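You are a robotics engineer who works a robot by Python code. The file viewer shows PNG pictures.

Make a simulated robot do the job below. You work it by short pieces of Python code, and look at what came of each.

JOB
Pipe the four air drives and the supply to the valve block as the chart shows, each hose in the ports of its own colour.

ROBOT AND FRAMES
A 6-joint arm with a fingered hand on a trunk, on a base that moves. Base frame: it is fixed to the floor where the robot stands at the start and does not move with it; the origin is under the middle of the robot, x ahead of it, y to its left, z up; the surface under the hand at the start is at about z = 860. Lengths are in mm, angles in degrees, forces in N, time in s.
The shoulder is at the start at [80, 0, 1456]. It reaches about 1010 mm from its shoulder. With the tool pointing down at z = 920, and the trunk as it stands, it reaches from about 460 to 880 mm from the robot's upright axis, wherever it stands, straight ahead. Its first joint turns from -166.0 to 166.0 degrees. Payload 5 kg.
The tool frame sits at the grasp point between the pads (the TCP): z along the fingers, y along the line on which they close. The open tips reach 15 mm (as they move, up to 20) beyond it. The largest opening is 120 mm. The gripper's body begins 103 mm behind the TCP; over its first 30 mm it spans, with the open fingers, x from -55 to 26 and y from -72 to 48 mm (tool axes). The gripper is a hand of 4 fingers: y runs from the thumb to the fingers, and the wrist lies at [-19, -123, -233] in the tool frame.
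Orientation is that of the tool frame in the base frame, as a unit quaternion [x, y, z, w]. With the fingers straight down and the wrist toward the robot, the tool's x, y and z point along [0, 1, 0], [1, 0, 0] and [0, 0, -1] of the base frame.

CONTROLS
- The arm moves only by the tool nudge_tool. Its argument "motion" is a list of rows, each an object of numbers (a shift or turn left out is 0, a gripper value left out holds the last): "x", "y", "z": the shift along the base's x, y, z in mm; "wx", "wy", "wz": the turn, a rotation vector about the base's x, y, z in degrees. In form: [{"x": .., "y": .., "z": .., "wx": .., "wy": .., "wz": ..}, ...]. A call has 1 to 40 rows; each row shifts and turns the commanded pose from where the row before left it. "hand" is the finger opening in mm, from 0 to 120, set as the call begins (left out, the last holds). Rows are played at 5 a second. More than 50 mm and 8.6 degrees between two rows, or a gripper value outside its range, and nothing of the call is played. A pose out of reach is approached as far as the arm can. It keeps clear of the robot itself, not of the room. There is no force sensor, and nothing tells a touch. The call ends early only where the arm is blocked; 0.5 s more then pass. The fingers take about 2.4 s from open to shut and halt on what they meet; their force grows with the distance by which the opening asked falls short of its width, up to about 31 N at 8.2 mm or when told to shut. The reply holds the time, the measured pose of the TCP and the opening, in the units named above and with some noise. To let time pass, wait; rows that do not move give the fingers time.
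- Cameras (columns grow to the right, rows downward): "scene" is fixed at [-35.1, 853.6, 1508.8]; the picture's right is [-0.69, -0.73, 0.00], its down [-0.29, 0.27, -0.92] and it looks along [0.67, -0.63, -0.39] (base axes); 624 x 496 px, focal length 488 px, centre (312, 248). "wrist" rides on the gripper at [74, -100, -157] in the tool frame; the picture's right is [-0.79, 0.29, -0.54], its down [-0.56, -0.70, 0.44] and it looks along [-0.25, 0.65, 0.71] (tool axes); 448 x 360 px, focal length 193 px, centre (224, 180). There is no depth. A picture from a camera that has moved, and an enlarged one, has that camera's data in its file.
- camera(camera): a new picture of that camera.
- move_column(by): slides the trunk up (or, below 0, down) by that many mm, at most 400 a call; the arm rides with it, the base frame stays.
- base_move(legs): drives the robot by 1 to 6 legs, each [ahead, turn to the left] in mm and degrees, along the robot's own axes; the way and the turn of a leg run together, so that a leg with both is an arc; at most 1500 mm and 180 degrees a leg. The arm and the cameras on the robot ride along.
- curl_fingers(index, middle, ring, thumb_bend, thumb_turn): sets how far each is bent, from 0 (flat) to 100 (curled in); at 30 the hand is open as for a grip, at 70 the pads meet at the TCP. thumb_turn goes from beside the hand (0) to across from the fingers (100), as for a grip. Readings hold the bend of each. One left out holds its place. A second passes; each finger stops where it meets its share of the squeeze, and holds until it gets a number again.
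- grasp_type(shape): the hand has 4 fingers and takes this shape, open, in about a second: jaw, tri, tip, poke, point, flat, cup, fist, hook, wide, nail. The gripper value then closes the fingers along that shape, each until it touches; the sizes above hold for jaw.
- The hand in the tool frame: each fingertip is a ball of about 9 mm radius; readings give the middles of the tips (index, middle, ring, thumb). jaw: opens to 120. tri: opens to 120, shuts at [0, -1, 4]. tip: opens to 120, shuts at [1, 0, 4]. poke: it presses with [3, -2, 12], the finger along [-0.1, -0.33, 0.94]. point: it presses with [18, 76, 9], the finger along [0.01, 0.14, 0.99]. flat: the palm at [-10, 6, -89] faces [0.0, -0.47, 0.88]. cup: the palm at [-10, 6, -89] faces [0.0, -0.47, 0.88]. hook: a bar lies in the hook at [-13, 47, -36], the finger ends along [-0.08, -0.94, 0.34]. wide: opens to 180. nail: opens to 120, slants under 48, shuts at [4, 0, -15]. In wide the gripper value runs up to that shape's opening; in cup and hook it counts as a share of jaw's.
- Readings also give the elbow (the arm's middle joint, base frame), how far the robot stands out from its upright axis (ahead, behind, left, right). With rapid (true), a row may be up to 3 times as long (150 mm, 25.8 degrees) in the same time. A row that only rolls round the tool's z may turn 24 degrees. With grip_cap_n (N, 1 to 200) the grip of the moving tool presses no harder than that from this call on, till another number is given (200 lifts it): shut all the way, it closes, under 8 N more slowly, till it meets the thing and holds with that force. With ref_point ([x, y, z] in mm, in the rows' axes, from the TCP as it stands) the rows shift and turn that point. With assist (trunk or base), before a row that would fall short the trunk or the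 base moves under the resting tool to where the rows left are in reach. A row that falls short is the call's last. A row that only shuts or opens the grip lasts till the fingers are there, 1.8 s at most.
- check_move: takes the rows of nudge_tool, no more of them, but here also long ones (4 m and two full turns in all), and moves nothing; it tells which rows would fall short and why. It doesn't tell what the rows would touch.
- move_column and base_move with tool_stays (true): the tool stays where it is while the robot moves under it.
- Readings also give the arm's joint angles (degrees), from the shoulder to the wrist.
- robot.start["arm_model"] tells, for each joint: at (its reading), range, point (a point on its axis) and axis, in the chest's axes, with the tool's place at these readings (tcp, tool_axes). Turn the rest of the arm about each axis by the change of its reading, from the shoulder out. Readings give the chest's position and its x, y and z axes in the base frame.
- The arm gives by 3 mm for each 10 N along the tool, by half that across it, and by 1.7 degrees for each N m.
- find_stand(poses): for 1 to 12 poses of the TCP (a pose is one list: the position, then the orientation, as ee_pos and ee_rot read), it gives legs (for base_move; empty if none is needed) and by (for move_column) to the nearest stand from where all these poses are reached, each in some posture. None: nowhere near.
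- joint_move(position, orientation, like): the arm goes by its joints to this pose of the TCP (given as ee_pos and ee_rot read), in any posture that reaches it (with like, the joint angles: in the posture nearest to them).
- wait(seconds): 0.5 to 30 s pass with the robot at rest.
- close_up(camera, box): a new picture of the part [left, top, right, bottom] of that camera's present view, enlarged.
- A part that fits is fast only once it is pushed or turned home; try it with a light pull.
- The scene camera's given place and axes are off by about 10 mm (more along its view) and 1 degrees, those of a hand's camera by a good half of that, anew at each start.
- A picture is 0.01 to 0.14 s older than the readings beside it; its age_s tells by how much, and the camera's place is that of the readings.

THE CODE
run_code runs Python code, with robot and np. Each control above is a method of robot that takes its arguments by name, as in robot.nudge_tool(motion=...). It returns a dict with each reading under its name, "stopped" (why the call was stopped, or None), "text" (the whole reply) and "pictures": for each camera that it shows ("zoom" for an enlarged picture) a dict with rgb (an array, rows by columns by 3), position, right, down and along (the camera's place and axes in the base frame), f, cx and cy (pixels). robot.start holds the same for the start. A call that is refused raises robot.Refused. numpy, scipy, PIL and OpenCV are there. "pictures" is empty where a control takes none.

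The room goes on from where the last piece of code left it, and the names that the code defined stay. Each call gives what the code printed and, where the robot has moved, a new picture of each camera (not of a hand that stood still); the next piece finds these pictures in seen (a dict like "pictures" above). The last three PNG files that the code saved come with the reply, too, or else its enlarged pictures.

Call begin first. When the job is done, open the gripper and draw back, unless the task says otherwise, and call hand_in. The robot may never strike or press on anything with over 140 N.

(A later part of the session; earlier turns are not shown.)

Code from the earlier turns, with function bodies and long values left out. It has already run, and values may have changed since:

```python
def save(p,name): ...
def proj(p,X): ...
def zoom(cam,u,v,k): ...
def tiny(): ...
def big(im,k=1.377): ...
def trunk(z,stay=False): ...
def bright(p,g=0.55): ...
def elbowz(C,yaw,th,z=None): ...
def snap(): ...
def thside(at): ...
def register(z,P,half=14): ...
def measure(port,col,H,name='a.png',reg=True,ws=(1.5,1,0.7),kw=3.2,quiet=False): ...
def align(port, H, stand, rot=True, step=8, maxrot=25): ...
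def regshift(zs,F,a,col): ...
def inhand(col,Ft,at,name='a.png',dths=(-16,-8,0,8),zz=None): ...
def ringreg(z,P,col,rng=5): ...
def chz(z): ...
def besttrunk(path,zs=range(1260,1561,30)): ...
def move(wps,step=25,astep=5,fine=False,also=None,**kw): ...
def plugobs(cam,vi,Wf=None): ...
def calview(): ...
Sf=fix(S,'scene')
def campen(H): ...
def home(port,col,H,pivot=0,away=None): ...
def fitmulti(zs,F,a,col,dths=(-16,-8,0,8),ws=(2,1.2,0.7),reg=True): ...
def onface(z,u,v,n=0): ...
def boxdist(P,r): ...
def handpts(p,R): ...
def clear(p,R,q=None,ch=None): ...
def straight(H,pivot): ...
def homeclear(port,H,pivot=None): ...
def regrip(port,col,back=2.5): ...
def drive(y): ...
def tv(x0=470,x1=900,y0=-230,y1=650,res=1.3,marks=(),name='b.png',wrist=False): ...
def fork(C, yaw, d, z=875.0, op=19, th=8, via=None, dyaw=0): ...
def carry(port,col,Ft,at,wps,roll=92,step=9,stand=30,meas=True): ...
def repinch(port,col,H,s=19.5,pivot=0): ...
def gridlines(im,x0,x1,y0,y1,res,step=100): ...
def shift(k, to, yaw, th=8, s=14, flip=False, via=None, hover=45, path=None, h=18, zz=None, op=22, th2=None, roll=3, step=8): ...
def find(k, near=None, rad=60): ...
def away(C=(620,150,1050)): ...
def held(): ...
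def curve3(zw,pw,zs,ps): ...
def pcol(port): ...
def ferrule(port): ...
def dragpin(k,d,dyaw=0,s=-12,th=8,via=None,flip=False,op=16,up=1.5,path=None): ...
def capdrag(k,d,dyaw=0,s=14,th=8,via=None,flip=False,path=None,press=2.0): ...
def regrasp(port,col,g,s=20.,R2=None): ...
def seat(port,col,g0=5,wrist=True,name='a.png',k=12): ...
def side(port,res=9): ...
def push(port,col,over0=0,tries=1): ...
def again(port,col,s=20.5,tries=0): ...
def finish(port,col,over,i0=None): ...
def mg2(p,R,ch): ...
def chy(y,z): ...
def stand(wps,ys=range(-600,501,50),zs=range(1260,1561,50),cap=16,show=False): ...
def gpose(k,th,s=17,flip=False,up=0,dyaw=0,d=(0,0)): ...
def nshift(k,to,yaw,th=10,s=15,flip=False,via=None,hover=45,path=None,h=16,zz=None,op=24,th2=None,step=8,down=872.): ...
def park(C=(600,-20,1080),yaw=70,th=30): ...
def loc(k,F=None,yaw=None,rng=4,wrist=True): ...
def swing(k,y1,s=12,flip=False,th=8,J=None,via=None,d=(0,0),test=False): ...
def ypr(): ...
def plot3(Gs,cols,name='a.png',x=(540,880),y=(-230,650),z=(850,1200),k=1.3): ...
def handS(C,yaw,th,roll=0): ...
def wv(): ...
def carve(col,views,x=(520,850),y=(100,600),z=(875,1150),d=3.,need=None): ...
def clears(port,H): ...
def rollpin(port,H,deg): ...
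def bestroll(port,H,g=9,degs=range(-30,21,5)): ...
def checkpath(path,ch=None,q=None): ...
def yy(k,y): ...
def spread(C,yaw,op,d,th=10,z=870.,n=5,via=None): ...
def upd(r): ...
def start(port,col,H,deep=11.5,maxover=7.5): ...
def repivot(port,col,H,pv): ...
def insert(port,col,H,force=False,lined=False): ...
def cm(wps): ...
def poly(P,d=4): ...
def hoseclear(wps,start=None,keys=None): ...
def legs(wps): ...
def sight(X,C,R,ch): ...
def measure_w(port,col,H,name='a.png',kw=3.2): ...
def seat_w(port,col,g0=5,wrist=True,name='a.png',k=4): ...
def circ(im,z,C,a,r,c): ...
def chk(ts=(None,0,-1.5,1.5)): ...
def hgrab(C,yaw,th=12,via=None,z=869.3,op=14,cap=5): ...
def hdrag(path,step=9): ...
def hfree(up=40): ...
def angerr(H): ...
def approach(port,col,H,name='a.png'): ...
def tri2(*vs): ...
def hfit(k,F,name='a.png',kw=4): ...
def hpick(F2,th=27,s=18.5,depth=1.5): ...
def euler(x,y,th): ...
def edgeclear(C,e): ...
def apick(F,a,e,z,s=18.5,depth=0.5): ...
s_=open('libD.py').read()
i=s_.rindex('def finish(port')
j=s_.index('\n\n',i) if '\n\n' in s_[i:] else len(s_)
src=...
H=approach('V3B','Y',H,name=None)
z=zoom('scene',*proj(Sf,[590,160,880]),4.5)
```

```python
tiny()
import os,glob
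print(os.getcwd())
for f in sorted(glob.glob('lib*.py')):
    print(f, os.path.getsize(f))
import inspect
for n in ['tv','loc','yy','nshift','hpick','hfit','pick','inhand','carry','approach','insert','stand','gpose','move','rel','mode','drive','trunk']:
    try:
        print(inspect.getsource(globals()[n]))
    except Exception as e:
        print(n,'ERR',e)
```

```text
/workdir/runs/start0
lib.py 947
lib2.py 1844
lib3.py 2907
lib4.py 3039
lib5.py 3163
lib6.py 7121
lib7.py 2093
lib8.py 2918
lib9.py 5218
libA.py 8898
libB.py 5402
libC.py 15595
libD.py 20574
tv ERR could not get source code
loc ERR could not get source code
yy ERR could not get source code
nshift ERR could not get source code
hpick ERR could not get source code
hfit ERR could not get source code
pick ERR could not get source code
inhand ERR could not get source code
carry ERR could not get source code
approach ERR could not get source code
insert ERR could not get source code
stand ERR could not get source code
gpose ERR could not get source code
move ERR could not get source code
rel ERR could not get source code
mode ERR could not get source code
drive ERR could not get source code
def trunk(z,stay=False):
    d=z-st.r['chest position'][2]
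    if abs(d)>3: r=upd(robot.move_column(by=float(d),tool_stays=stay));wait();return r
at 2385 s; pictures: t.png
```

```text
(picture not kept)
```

```python
tiny()
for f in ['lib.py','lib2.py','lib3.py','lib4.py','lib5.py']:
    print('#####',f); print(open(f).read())
```

```text
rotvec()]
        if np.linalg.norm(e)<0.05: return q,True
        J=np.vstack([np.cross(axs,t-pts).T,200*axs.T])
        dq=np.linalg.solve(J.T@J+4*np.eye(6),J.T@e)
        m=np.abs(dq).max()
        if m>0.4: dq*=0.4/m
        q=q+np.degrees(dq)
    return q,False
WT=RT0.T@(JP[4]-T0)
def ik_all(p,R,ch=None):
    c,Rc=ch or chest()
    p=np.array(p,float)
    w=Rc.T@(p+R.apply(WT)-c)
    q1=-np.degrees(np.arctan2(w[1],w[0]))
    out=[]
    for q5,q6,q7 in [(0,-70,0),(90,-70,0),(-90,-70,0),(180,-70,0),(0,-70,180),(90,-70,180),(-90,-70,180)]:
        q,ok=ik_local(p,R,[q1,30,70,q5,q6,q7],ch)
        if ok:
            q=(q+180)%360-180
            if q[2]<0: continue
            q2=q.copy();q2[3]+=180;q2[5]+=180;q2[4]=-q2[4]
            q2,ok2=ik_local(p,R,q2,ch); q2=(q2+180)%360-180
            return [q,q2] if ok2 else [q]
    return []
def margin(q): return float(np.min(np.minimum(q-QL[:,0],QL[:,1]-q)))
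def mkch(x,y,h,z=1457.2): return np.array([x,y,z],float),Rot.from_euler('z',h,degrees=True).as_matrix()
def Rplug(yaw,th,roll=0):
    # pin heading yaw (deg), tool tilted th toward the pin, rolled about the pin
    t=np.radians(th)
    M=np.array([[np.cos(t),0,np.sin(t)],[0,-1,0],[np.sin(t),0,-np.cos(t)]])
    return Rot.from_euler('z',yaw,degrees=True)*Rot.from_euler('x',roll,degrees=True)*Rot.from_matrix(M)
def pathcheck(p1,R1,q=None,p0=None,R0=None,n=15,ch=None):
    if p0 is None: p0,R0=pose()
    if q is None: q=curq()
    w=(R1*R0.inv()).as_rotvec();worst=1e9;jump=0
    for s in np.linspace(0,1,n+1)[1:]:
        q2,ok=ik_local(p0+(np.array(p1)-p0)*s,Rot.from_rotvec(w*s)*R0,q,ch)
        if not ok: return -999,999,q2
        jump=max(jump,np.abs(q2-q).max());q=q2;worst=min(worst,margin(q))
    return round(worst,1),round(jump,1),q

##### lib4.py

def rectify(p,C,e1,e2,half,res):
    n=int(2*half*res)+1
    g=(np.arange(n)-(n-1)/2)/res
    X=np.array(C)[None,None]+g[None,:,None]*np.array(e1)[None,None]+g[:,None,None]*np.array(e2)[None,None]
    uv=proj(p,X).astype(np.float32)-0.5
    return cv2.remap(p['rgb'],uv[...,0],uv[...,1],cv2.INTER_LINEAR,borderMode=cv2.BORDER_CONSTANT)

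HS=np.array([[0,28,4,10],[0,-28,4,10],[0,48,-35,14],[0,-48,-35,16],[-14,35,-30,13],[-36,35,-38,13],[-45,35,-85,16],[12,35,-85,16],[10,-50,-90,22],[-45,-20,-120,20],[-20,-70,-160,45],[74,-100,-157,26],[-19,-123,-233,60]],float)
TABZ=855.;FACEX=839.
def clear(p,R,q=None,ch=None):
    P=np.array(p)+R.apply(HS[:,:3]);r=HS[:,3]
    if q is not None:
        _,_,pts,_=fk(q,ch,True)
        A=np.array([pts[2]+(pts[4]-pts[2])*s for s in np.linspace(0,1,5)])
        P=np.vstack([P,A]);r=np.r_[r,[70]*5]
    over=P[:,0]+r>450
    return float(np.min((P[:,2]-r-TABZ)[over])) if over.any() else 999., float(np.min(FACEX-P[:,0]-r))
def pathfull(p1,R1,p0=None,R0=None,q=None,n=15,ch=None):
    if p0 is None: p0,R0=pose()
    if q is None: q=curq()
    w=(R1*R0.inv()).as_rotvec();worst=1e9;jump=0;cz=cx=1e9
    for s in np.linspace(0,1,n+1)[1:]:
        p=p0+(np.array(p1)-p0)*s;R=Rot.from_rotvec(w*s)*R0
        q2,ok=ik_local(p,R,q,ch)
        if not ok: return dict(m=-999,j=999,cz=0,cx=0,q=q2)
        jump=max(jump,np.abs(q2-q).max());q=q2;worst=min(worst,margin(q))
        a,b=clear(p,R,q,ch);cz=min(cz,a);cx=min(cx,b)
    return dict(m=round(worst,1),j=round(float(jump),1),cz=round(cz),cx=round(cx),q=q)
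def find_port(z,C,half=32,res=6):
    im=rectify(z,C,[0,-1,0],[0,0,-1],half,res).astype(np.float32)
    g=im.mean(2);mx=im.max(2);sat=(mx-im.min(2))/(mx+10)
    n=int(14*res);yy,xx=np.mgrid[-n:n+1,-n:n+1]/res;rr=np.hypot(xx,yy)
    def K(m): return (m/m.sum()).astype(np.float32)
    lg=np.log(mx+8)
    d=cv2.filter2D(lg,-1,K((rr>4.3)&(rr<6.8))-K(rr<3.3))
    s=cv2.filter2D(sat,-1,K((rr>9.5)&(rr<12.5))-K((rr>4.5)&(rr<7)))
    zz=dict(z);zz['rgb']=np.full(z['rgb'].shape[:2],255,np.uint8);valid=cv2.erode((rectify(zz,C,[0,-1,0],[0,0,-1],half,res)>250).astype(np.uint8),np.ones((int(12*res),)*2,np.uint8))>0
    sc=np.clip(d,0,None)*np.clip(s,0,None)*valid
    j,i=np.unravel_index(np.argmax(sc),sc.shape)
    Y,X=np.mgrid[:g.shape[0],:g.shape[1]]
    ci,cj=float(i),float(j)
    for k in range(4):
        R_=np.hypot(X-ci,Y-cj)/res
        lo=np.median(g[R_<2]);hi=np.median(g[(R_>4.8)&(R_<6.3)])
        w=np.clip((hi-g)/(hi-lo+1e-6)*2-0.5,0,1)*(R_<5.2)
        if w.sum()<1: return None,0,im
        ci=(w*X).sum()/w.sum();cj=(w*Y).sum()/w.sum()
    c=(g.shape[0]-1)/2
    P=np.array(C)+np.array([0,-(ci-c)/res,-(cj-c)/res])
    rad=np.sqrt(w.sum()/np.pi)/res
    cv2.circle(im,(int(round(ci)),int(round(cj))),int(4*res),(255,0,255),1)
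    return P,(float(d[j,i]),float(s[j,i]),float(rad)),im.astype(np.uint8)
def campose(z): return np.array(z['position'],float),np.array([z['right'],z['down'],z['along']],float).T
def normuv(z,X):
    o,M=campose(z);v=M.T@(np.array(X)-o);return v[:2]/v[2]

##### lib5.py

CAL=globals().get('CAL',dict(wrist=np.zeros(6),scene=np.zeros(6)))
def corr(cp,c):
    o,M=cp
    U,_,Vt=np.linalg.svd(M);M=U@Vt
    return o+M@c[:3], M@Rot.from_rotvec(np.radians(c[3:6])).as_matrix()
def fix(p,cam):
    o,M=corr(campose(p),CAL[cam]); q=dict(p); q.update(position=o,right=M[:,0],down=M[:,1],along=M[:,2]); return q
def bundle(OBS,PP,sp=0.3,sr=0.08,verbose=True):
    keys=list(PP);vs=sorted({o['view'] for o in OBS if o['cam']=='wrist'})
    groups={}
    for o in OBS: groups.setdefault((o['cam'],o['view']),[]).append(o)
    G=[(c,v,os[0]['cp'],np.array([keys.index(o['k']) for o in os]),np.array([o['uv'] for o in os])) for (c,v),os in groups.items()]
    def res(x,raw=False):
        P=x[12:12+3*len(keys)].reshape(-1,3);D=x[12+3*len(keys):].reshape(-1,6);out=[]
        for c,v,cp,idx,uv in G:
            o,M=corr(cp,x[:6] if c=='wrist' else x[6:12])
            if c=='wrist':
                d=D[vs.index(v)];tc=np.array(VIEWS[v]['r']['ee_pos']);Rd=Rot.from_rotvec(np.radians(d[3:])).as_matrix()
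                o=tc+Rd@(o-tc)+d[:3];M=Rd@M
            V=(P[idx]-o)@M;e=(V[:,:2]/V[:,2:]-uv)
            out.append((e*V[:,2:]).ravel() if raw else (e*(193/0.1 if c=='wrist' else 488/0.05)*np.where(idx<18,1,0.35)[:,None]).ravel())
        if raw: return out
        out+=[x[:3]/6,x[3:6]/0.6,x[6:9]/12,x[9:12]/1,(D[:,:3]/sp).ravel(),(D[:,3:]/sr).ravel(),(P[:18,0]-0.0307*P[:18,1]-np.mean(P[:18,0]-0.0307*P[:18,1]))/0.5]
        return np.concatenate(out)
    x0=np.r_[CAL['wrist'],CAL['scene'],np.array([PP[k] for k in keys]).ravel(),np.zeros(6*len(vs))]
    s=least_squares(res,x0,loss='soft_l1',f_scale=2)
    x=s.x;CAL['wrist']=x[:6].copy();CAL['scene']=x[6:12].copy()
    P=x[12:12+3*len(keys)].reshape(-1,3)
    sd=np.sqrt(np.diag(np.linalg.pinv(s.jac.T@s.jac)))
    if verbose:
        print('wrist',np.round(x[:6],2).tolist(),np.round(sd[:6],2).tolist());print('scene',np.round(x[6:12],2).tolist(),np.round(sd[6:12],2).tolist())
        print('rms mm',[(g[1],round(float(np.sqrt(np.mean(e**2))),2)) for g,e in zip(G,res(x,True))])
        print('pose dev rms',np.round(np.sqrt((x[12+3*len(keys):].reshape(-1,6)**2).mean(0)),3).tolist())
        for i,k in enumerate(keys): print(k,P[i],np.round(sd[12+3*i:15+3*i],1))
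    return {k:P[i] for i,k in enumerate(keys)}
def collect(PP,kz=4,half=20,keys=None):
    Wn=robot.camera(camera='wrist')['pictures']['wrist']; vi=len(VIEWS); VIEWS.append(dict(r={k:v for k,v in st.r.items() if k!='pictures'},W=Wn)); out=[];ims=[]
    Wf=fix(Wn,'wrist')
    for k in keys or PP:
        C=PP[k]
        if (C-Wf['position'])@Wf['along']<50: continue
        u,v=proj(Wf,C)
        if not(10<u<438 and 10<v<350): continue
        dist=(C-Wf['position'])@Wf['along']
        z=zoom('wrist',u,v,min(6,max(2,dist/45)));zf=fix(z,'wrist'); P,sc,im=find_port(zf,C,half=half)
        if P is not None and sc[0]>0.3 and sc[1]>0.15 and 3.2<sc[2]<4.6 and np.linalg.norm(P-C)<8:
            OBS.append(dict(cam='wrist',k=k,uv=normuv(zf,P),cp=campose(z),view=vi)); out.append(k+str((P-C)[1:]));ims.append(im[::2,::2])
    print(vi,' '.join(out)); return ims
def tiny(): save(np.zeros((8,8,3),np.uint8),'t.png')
at 2385 s; pictures: t.png
```

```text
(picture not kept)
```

```python
tiny()
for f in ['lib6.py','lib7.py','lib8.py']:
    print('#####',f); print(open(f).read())
```

```text
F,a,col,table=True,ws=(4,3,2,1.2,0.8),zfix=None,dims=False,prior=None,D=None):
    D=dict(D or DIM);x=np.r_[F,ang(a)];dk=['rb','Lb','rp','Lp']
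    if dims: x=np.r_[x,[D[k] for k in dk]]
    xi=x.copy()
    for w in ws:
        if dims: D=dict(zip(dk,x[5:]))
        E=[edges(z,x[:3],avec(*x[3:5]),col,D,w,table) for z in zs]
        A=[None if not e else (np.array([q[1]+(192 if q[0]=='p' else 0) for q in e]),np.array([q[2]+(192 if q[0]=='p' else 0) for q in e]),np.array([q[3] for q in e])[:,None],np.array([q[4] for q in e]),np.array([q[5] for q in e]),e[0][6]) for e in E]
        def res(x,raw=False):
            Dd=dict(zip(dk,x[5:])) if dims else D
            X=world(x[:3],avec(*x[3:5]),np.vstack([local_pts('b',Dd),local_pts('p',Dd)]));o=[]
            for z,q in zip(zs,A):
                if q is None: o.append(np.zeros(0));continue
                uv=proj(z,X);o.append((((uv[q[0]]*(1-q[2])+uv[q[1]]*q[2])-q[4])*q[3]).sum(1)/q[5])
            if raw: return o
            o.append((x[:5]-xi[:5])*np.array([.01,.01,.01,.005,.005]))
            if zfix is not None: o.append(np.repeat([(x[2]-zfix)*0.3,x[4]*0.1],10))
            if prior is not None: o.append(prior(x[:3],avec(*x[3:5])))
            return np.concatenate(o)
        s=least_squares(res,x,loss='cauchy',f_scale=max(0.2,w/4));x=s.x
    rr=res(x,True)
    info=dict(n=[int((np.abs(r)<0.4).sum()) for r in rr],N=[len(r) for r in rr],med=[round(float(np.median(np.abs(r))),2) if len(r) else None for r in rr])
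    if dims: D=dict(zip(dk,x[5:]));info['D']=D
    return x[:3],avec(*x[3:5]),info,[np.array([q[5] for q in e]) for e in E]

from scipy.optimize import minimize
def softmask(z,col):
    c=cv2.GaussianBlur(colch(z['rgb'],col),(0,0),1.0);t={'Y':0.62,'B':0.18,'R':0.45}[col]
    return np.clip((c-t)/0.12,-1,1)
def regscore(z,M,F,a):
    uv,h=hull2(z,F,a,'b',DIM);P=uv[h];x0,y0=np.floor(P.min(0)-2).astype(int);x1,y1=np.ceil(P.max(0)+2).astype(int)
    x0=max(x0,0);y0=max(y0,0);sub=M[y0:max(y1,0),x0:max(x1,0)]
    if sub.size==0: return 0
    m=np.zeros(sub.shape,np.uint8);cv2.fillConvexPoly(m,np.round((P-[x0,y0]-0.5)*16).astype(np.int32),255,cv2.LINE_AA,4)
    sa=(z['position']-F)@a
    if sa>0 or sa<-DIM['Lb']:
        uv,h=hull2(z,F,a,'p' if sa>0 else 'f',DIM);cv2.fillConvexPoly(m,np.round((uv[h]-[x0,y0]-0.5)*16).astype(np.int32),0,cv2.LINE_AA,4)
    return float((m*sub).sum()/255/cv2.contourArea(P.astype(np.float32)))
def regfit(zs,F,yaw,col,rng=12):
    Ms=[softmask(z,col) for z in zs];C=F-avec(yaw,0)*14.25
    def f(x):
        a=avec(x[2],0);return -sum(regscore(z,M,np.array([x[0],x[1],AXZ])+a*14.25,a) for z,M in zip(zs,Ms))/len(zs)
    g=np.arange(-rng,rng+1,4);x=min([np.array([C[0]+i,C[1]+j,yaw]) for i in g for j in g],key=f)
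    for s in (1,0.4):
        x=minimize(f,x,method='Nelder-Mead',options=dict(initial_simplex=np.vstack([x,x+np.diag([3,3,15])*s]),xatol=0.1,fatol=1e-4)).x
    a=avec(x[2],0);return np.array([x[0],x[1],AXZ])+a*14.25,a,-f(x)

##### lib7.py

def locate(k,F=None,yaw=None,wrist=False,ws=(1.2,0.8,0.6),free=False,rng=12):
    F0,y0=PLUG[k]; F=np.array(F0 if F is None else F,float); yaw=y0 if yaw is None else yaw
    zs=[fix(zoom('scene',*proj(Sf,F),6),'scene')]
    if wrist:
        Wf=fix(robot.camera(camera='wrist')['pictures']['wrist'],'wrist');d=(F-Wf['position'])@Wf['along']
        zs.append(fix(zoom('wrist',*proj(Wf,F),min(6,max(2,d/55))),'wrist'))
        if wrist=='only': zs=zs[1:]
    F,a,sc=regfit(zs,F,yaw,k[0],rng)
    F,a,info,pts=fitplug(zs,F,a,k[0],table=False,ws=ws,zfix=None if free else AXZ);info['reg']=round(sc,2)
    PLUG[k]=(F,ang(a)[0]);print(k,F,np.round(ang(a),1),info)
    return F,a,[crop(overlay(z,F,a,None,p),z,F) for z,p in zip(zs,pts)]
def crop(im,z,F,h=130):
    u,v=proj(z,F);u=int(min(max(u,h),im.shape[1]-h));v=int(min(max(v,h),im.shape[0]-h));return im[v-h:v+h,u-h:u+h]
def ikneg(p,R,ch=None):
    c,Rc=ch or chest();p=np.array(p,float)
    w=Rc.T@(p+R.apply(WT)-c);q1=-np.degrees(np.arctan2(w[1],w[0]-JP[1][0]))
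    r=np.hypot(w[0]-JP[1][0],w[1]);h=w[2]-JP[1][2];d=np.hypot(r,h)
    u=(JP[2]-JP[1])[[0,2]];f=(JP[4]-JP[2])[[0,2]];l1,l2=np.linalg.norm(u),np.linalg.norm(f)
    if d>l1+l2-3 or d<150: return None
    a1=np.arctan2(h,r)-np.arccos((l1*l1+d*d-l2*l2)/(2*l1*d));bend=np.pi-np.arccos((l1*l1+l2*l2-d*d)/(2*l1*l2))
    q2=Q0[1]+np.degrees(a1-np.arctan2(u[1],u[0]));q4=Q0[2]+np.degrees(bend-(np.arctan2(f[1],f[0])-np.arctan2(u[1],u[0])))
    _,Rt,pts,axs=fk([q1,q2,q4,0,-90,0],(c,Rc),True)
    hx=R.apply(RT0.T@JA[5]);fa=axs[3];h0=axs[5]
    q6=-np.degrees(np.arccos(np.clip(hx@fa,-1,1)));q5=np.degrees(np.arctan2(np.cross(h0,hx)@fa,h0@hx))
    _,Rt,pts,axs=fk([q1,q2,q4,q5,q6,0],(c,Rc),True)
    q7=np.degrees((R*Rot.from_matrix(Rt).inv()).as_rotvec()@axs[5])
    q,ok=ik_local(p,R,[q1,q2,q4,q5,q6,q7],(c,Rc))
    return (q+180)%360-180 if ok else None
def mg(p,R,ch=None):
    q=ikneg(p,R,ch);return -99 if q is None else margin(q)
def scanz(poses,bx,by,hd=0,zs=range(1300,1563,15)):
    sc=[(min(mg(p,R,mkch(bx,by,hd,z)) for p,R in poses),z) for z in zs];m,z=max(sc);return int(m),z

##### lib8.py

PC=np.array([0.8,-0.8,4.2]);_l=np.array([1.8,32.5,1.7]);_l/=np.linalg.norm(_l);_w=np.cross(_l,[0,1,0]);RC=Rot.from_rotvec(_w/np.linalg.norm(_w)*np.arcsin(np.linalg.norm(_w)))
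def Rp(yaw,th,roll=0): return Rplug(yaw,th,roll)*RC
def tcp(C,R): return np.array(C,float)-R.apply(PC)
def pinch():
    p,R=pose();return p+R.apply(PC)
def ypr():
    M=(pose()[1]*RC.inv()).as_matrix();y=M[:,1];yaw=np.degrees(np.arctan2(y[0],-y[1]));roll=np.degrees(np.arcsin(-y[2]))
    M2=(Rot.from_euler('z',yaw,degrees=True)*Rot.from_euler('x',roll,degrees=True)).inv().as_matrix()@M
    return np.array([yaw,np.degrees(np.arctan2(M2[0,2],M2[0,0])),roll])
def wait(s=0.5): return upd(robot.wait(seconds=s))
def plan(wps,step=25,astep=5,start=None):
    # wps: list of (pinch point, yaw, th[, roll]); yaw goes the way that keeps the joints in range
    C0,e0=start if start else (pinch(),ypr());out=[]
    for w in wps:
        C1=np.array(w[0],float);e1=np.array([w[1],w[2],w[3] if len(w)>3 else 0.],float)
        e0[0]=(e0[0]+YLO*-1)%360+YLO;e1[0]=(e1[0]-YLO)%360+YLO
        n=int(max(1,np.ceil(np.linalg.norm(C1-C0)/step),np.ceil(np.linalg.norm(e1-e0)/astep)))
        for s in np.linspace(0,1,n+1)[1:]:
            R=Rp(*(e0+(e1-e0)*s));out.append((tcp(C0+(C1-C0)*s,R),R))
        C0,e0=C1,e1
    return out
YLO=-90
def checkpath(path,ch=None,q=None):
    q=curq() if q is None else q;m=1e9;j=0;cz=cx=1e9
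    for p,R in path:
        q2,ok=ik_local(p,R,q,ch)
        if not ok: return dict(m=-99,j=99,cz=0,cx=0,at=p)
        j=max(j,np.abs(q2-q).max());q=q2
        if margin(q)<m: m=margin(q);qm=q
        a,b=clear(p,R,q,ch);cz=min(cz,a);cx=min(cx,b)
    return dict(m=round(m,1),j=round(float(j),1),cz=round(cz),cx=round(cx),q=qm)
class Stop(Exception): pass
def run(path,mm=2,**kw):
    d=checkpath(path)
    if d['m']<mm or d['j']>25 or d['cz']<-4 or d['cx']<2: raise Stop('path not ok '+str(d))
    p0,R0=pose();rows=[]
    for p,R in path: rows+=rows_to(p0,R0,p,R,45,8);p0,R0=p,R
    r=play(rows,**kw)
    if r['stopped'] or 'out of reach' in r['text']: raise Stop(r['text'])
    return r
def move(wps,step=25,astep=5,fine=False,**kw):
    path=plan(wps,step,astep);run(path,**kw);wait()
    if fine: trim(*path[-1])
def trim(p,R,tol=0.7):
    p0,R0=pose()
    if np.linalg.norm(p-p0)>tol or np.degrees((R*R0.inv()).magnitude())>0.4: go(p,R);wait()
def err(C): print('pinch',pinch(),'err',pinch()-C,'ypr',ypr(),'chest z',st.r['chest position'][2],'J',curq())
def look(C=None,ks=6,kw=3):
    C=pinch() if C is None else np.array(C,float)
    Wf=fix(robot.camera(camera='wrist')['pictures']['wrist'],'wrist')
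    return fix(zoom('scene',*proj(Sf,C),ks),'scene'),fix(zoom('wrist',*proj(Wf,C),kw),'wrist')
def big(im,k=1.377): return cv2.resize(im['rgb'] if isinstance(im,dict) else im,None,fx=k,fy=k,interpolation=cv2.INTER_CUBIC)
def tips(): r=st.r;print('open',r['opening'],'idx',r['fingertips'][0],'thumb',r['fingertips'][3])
at 2385 s; pictures: t.png
```

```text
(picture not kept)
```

```python
tiny()
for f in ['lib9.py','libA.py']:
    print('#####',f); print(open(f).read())
```

```text
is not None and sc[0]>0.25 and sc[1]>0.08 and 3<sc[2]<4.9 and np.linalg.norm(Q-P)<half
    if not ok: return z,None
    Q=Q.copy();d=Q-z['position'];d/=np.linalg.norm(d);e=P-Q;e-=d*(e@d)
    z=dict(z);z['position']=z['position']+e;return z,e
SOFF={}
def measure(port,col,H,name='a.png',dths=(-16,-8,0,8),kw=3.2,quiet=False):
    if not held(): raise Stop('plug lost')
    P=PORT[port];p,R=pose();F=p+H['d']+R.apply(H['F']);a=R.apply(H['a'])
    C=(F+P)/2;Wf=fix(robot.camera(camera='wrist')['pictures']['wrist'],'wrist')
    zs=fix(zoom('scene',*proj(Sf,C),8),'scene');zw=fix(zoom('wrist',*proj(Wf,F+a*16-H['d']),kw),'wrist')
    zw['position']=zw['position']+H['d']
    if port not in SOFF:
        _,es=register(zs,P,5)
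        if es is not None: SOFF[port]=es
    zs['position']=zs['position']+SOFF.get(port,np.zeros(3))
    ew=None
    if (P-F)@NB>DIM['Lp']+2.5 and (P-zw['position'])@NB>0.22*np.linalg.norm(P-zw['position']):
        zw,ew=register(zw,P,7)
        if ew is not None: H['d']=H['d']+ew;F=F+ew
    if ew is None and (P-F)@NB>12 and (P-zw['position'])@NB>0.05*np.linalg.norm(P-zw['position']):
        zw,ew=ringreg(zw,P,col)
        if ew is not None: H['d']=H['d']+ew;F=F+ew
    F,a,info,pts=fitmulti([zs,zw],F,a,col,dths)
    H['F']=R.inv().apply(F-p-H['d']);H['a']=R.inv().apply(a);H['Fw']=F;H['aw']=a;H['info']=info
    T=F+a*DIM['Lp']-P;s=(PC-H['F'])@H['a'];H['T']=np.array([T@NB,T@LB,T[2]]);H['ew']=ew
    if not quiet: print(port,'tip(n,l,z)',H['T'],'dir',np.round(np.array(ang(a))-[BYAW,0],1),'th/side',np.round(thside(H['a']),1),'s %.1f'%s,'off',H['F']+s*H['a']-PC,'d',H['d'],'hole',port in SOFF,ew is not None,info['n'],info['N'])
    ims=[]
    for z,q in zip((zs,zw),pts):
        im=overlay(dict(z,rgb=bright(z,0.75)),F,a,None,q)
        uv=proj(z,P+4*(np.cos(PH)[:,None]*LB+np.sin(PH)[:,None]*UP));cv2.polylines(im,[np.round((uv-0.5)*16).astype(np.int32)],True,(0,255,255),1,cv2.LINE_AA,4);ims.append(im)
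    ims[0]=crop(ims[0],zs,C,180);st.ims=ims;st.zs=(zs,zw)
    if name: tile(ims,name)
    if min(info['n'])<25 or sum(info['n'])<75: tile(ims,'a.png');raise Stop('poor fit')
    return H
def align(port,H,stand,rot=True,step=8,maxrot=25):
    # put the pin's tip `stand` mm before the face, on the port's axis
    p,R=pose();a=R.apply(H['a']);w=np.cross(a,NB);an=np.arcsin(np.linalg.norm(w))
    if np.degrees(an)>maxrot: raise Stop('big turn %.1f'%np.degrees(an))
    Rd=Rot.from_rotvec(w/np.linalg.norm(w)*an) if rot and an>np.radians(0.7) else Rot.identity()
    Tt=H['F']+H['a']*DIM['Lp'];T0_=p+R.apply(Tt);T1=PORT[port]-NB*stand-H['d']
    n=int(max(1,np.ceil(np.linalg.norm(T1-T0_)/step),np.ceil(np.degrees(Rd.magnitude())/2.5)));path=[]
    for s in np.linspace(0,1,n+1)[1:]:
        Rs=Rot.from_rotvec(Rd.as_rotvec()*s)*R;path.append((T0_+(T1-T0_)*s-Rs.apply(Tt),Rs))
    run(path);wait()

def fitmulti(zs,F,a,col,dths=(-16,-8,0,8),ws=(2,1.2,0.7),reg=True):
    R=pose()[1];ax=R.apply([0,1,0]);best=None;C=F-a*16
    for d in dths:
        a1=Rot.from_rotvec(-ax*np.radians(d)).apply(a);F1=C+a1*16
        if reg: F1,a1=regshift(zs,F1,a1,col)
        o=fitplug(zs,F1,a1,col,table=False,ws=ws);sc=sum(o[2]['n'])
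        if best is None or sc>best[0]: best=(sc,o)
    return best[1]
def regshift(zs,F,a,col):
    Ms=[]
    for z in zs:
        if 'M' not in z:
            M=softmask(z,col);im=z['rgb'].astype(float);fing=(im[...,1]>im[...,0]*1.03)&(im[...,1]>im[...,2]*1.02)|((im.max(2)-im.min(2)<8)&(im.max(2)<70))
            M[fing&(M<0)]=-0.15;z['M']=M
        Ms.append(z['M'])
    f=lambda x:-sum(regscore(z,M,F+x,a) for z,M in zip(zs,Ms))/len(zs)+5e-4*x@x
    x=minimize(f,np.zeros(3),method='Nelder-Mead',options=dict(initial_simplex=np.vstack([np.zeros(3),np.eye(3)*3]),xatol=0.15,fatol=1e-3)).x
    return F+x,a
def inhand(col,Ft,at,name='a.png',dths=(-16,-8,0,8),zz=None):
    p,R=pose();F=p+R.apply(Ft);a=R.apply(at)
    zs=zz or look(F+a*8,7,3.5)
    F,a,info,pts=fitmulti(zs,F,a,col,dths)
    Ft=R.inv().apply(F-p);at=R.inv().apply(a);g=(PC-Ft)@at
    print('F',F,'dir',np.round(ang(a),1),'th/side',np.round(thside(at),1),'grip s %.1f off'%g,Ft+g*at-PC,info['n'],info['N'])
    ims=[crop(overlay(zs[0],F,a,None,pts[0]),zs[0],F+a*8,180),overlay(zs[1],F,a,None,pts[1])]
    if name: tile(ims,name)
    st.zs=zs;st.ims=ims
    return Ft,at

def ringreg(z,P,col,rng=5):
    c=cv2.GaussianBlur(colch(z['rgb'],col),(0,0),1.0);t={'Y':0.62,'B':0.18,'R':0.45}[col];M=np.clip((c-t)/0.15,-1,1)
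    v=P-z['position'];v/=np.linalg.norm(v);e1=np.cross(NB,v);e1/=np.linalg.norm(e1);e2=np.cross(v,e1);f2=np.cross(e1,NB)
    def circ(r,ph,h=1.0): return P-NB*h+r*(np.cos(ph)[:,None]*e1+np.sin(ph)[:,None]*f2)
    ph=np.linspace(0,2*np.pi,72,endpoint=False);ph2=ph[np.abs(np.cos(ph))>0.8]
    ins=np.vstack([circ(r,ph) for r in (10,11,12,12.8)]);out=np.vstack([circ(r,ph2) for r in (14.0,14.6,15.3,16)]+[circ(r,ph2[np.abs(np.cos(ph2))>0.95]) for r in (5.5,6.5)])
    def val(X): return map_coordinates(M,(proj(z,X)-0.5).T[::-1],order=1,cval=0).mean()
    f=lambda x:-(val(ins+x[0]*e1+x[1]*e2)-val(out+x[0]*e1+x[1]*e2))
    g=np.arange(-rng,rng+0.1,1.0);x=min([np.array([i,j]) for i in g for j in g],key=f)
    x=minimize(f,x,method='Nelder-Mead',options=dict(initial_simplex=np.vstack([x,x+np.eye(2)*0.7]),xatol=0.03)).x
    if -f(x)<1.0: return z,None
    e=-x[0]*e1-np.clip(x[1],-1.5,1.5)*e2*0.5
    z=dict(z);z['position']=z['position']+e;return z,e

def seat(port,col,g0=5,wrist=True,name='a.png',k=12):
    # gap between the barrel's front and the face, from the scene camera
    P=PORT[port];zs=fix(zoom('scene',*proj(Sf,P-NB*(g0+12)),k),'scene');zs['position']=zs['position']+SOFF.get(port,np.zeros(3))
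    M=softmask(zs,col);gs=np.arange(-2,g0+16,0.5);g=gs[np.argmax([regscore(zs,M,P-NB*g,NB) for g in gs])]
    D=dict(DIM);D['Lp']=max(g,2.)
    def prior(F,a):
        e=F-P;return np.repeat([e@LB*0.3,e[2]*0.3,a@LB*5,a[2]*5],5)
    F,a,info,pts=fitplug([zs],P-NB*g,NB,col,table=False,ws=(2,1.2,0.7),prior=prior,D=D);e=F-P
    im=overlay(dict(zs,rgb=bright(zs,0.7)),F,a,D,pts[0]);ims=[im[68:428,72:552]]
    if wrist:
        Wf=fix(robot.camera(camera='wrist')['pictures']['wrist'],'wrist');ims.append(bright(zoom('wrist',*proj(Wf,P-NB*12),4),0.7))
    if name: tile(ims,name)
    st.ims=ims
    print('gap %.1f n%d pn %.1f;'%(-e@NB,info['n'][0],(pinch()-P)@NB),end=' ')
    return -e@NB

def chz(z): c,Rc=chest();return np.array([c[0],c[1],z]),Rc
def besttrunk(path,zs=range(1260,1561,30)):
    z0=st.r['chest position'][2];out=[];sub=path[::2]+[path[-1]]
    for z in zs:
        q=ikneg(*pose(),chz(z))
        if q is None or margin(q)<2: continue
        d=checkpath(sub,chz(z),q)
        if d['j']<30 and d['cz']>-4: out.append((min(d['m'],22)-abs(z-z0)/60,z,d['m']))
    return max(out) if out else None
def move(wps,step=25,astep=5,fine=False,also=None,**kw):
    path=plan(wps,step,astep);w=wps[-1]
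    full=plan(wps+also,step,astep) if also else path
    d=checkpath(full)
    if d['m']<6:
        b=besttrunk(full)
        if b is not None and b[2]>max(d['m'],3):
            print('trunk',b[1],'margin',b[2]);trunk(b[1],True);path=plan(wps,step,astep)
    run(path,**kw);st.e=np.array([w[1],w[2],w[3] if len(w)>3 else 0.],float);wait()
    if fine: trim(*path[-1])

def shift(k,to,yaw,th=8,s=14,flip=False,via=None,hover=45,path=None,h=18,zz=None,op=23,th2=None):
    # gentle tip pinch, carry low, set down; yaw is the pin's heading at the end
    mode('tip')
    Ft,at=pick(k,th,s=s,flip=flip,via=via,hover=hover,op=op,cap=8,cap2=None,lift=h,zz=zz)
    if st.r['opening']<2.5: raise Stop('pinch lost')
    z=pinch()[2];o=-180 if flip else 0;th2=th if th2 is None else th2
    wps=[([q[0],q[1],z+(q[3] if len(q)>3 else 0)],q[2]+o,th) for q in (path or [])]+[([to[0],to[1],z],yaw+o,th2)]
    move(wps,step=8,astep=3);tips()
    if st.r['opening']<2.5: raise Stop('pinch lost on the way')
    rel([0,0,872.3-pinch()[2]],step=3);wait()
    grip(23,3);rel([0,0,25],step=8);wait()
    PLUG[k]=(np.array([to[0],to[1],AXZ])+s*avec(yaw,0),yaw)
at 2385 s; pictures: t.png
```

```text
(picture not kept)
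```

```python
tiny()
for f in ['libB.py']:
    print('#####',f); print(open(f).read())
```

```text
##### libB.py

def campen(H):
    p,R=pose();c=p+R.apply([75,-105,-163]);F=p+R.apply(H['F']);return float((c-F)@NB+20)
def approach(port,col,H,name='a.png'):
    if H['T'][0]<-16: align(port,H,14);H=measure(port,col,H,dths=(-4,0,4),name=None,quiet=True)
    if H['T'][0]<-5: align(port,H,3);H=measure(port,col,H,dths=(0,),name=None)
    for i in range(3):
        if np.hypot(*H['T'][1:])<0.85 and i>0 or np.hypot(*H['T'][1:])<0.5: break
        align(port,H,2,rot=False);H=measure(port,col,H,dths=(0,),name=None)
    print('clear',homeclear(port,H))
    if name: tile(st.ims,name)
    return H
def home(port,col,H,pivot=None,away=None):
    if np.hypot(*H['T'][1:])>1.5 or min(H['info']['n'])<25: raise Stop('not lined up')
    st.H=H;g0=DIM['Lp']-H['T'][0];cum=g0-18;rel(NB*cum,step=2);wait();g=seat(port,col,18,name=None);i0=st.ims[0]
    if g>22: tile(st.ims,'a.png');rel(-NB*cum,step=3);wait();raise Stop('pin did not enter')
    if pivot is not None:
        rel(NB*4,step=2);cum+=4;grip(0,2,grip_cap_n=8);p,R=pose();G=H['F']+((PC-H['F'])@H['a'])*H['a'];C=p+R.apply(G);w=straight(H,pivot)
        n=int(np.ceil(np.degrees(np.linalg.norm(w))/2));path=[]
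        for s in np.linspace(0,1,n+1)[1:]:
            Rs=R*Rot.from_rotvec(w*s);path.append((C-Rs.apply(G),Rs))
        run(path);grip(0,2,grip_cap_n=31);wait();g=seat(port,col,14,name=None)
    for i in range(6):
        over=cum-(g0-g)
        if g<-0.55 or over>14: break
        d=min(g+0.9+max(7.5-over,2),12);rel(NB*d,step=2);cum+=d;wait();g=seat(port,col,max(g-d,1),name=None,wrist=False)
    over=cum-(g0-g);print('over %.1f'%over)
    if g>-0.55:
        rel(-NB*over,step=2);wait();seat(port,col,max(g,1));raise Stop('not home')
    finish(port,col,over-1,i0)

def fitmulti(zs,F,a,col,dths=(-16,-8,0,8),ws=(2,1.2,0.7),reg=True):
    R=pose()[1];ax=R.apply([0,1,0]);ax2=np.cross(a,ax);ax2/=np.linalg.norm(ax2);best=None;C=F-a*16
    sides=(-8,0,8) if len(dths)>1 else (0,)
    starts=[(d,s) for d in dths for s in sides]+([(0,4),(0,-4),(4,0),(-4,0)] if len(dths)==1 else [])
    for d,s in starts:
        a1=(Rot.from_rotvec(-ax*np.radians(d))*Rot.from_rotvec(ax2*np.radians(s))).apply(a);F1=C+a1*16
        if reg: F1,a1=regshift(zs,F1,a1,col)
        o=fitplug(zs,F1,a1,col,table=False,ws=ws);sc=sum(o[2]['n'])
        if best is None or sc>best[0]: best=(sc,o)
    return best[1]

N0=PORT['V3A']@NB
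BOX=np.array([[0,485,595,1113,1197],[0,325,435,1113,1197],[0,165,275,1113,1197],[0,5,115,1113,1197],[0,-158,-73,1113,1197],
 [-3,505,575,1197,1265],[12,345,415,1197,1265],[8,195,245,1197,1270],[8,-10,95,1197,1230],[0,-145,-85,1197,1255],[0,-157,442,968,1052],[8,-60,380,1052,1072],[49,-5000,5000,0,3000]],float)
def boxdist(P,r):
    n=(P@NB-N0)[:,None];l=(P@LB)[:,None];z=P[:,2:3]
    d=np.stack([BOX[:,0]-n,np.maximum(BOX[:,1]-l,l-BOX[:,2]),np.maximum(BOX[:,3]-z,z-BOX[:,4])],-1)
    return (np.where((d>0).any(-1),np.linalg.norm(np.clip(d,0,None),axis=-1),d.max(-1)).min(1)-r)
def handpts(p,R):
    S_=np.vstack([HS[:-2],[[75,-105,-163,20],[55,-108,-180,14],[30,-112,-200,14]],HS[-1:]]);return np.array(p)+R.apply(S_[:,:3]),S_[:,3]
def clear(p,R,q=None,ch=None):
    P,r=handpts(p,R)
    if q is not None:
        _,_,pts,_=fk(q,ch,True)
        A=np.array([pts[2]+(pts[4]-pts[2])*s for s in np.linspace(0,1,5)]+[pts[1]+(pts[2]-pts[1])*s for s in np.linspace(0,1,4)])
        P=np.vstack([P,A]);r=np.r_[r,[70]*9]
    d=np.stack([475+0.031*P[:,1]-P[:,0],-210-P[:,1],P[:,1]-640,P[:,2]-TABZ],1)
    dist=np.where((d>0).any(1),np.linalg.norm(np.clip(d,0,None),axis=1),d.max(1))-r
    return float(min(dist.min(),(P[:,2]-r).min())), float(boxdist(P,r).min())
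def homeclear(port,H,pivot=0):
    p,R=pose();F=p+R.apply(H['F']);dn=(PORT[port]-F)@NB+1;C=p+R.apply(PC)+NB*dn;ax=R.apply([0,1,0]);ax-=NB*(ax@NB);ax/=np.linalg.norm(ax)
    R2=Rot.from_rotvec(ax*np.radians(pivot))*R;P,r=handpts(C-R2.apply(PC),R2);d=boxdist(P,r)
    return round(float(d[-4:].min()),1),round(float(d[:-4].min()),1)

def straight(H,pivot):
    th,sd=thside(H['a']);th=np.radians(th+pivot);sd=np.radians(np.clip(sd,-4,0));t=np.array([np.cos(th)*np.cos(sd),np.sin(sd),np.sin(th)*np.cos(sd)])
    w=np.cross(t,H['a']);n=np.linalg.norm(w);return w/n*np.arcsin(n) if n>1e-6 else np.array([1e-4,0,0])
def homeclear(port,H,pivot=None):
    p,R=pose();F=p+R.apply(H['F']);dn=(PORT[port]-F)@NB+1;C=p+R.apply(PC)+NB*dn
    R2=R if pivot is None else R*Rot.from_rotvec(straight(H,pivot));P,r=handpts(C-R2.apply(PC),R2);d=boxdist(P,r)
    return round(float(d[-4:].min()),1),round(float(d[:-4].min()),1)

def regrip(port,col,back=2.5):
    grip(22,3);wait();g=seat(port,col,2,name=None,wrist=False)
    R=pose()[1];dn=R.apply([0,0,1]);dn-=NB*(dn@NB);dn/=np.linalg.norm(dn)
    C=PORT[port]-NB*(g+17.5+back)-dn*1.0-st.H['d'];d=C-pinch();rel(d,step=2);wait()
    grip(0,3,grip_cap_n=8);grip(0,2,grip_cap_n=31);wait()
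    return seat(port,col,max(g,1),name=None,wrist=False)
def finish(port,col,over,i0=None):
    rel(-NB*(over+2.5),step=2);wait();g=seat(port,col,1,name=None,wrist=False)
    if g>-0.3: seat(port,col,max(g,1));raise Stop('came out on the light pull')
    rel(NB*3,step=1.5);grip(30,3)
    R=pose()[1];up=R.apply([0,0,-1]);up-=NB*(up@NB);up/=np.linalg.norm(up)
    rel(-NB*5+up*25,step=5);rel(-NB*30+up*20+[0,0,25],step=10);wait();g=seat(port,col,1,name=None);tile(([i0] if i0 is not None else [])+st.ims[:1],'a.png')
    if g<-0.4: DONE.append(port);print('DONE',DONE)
at 2385 s; pictures: t.png
```

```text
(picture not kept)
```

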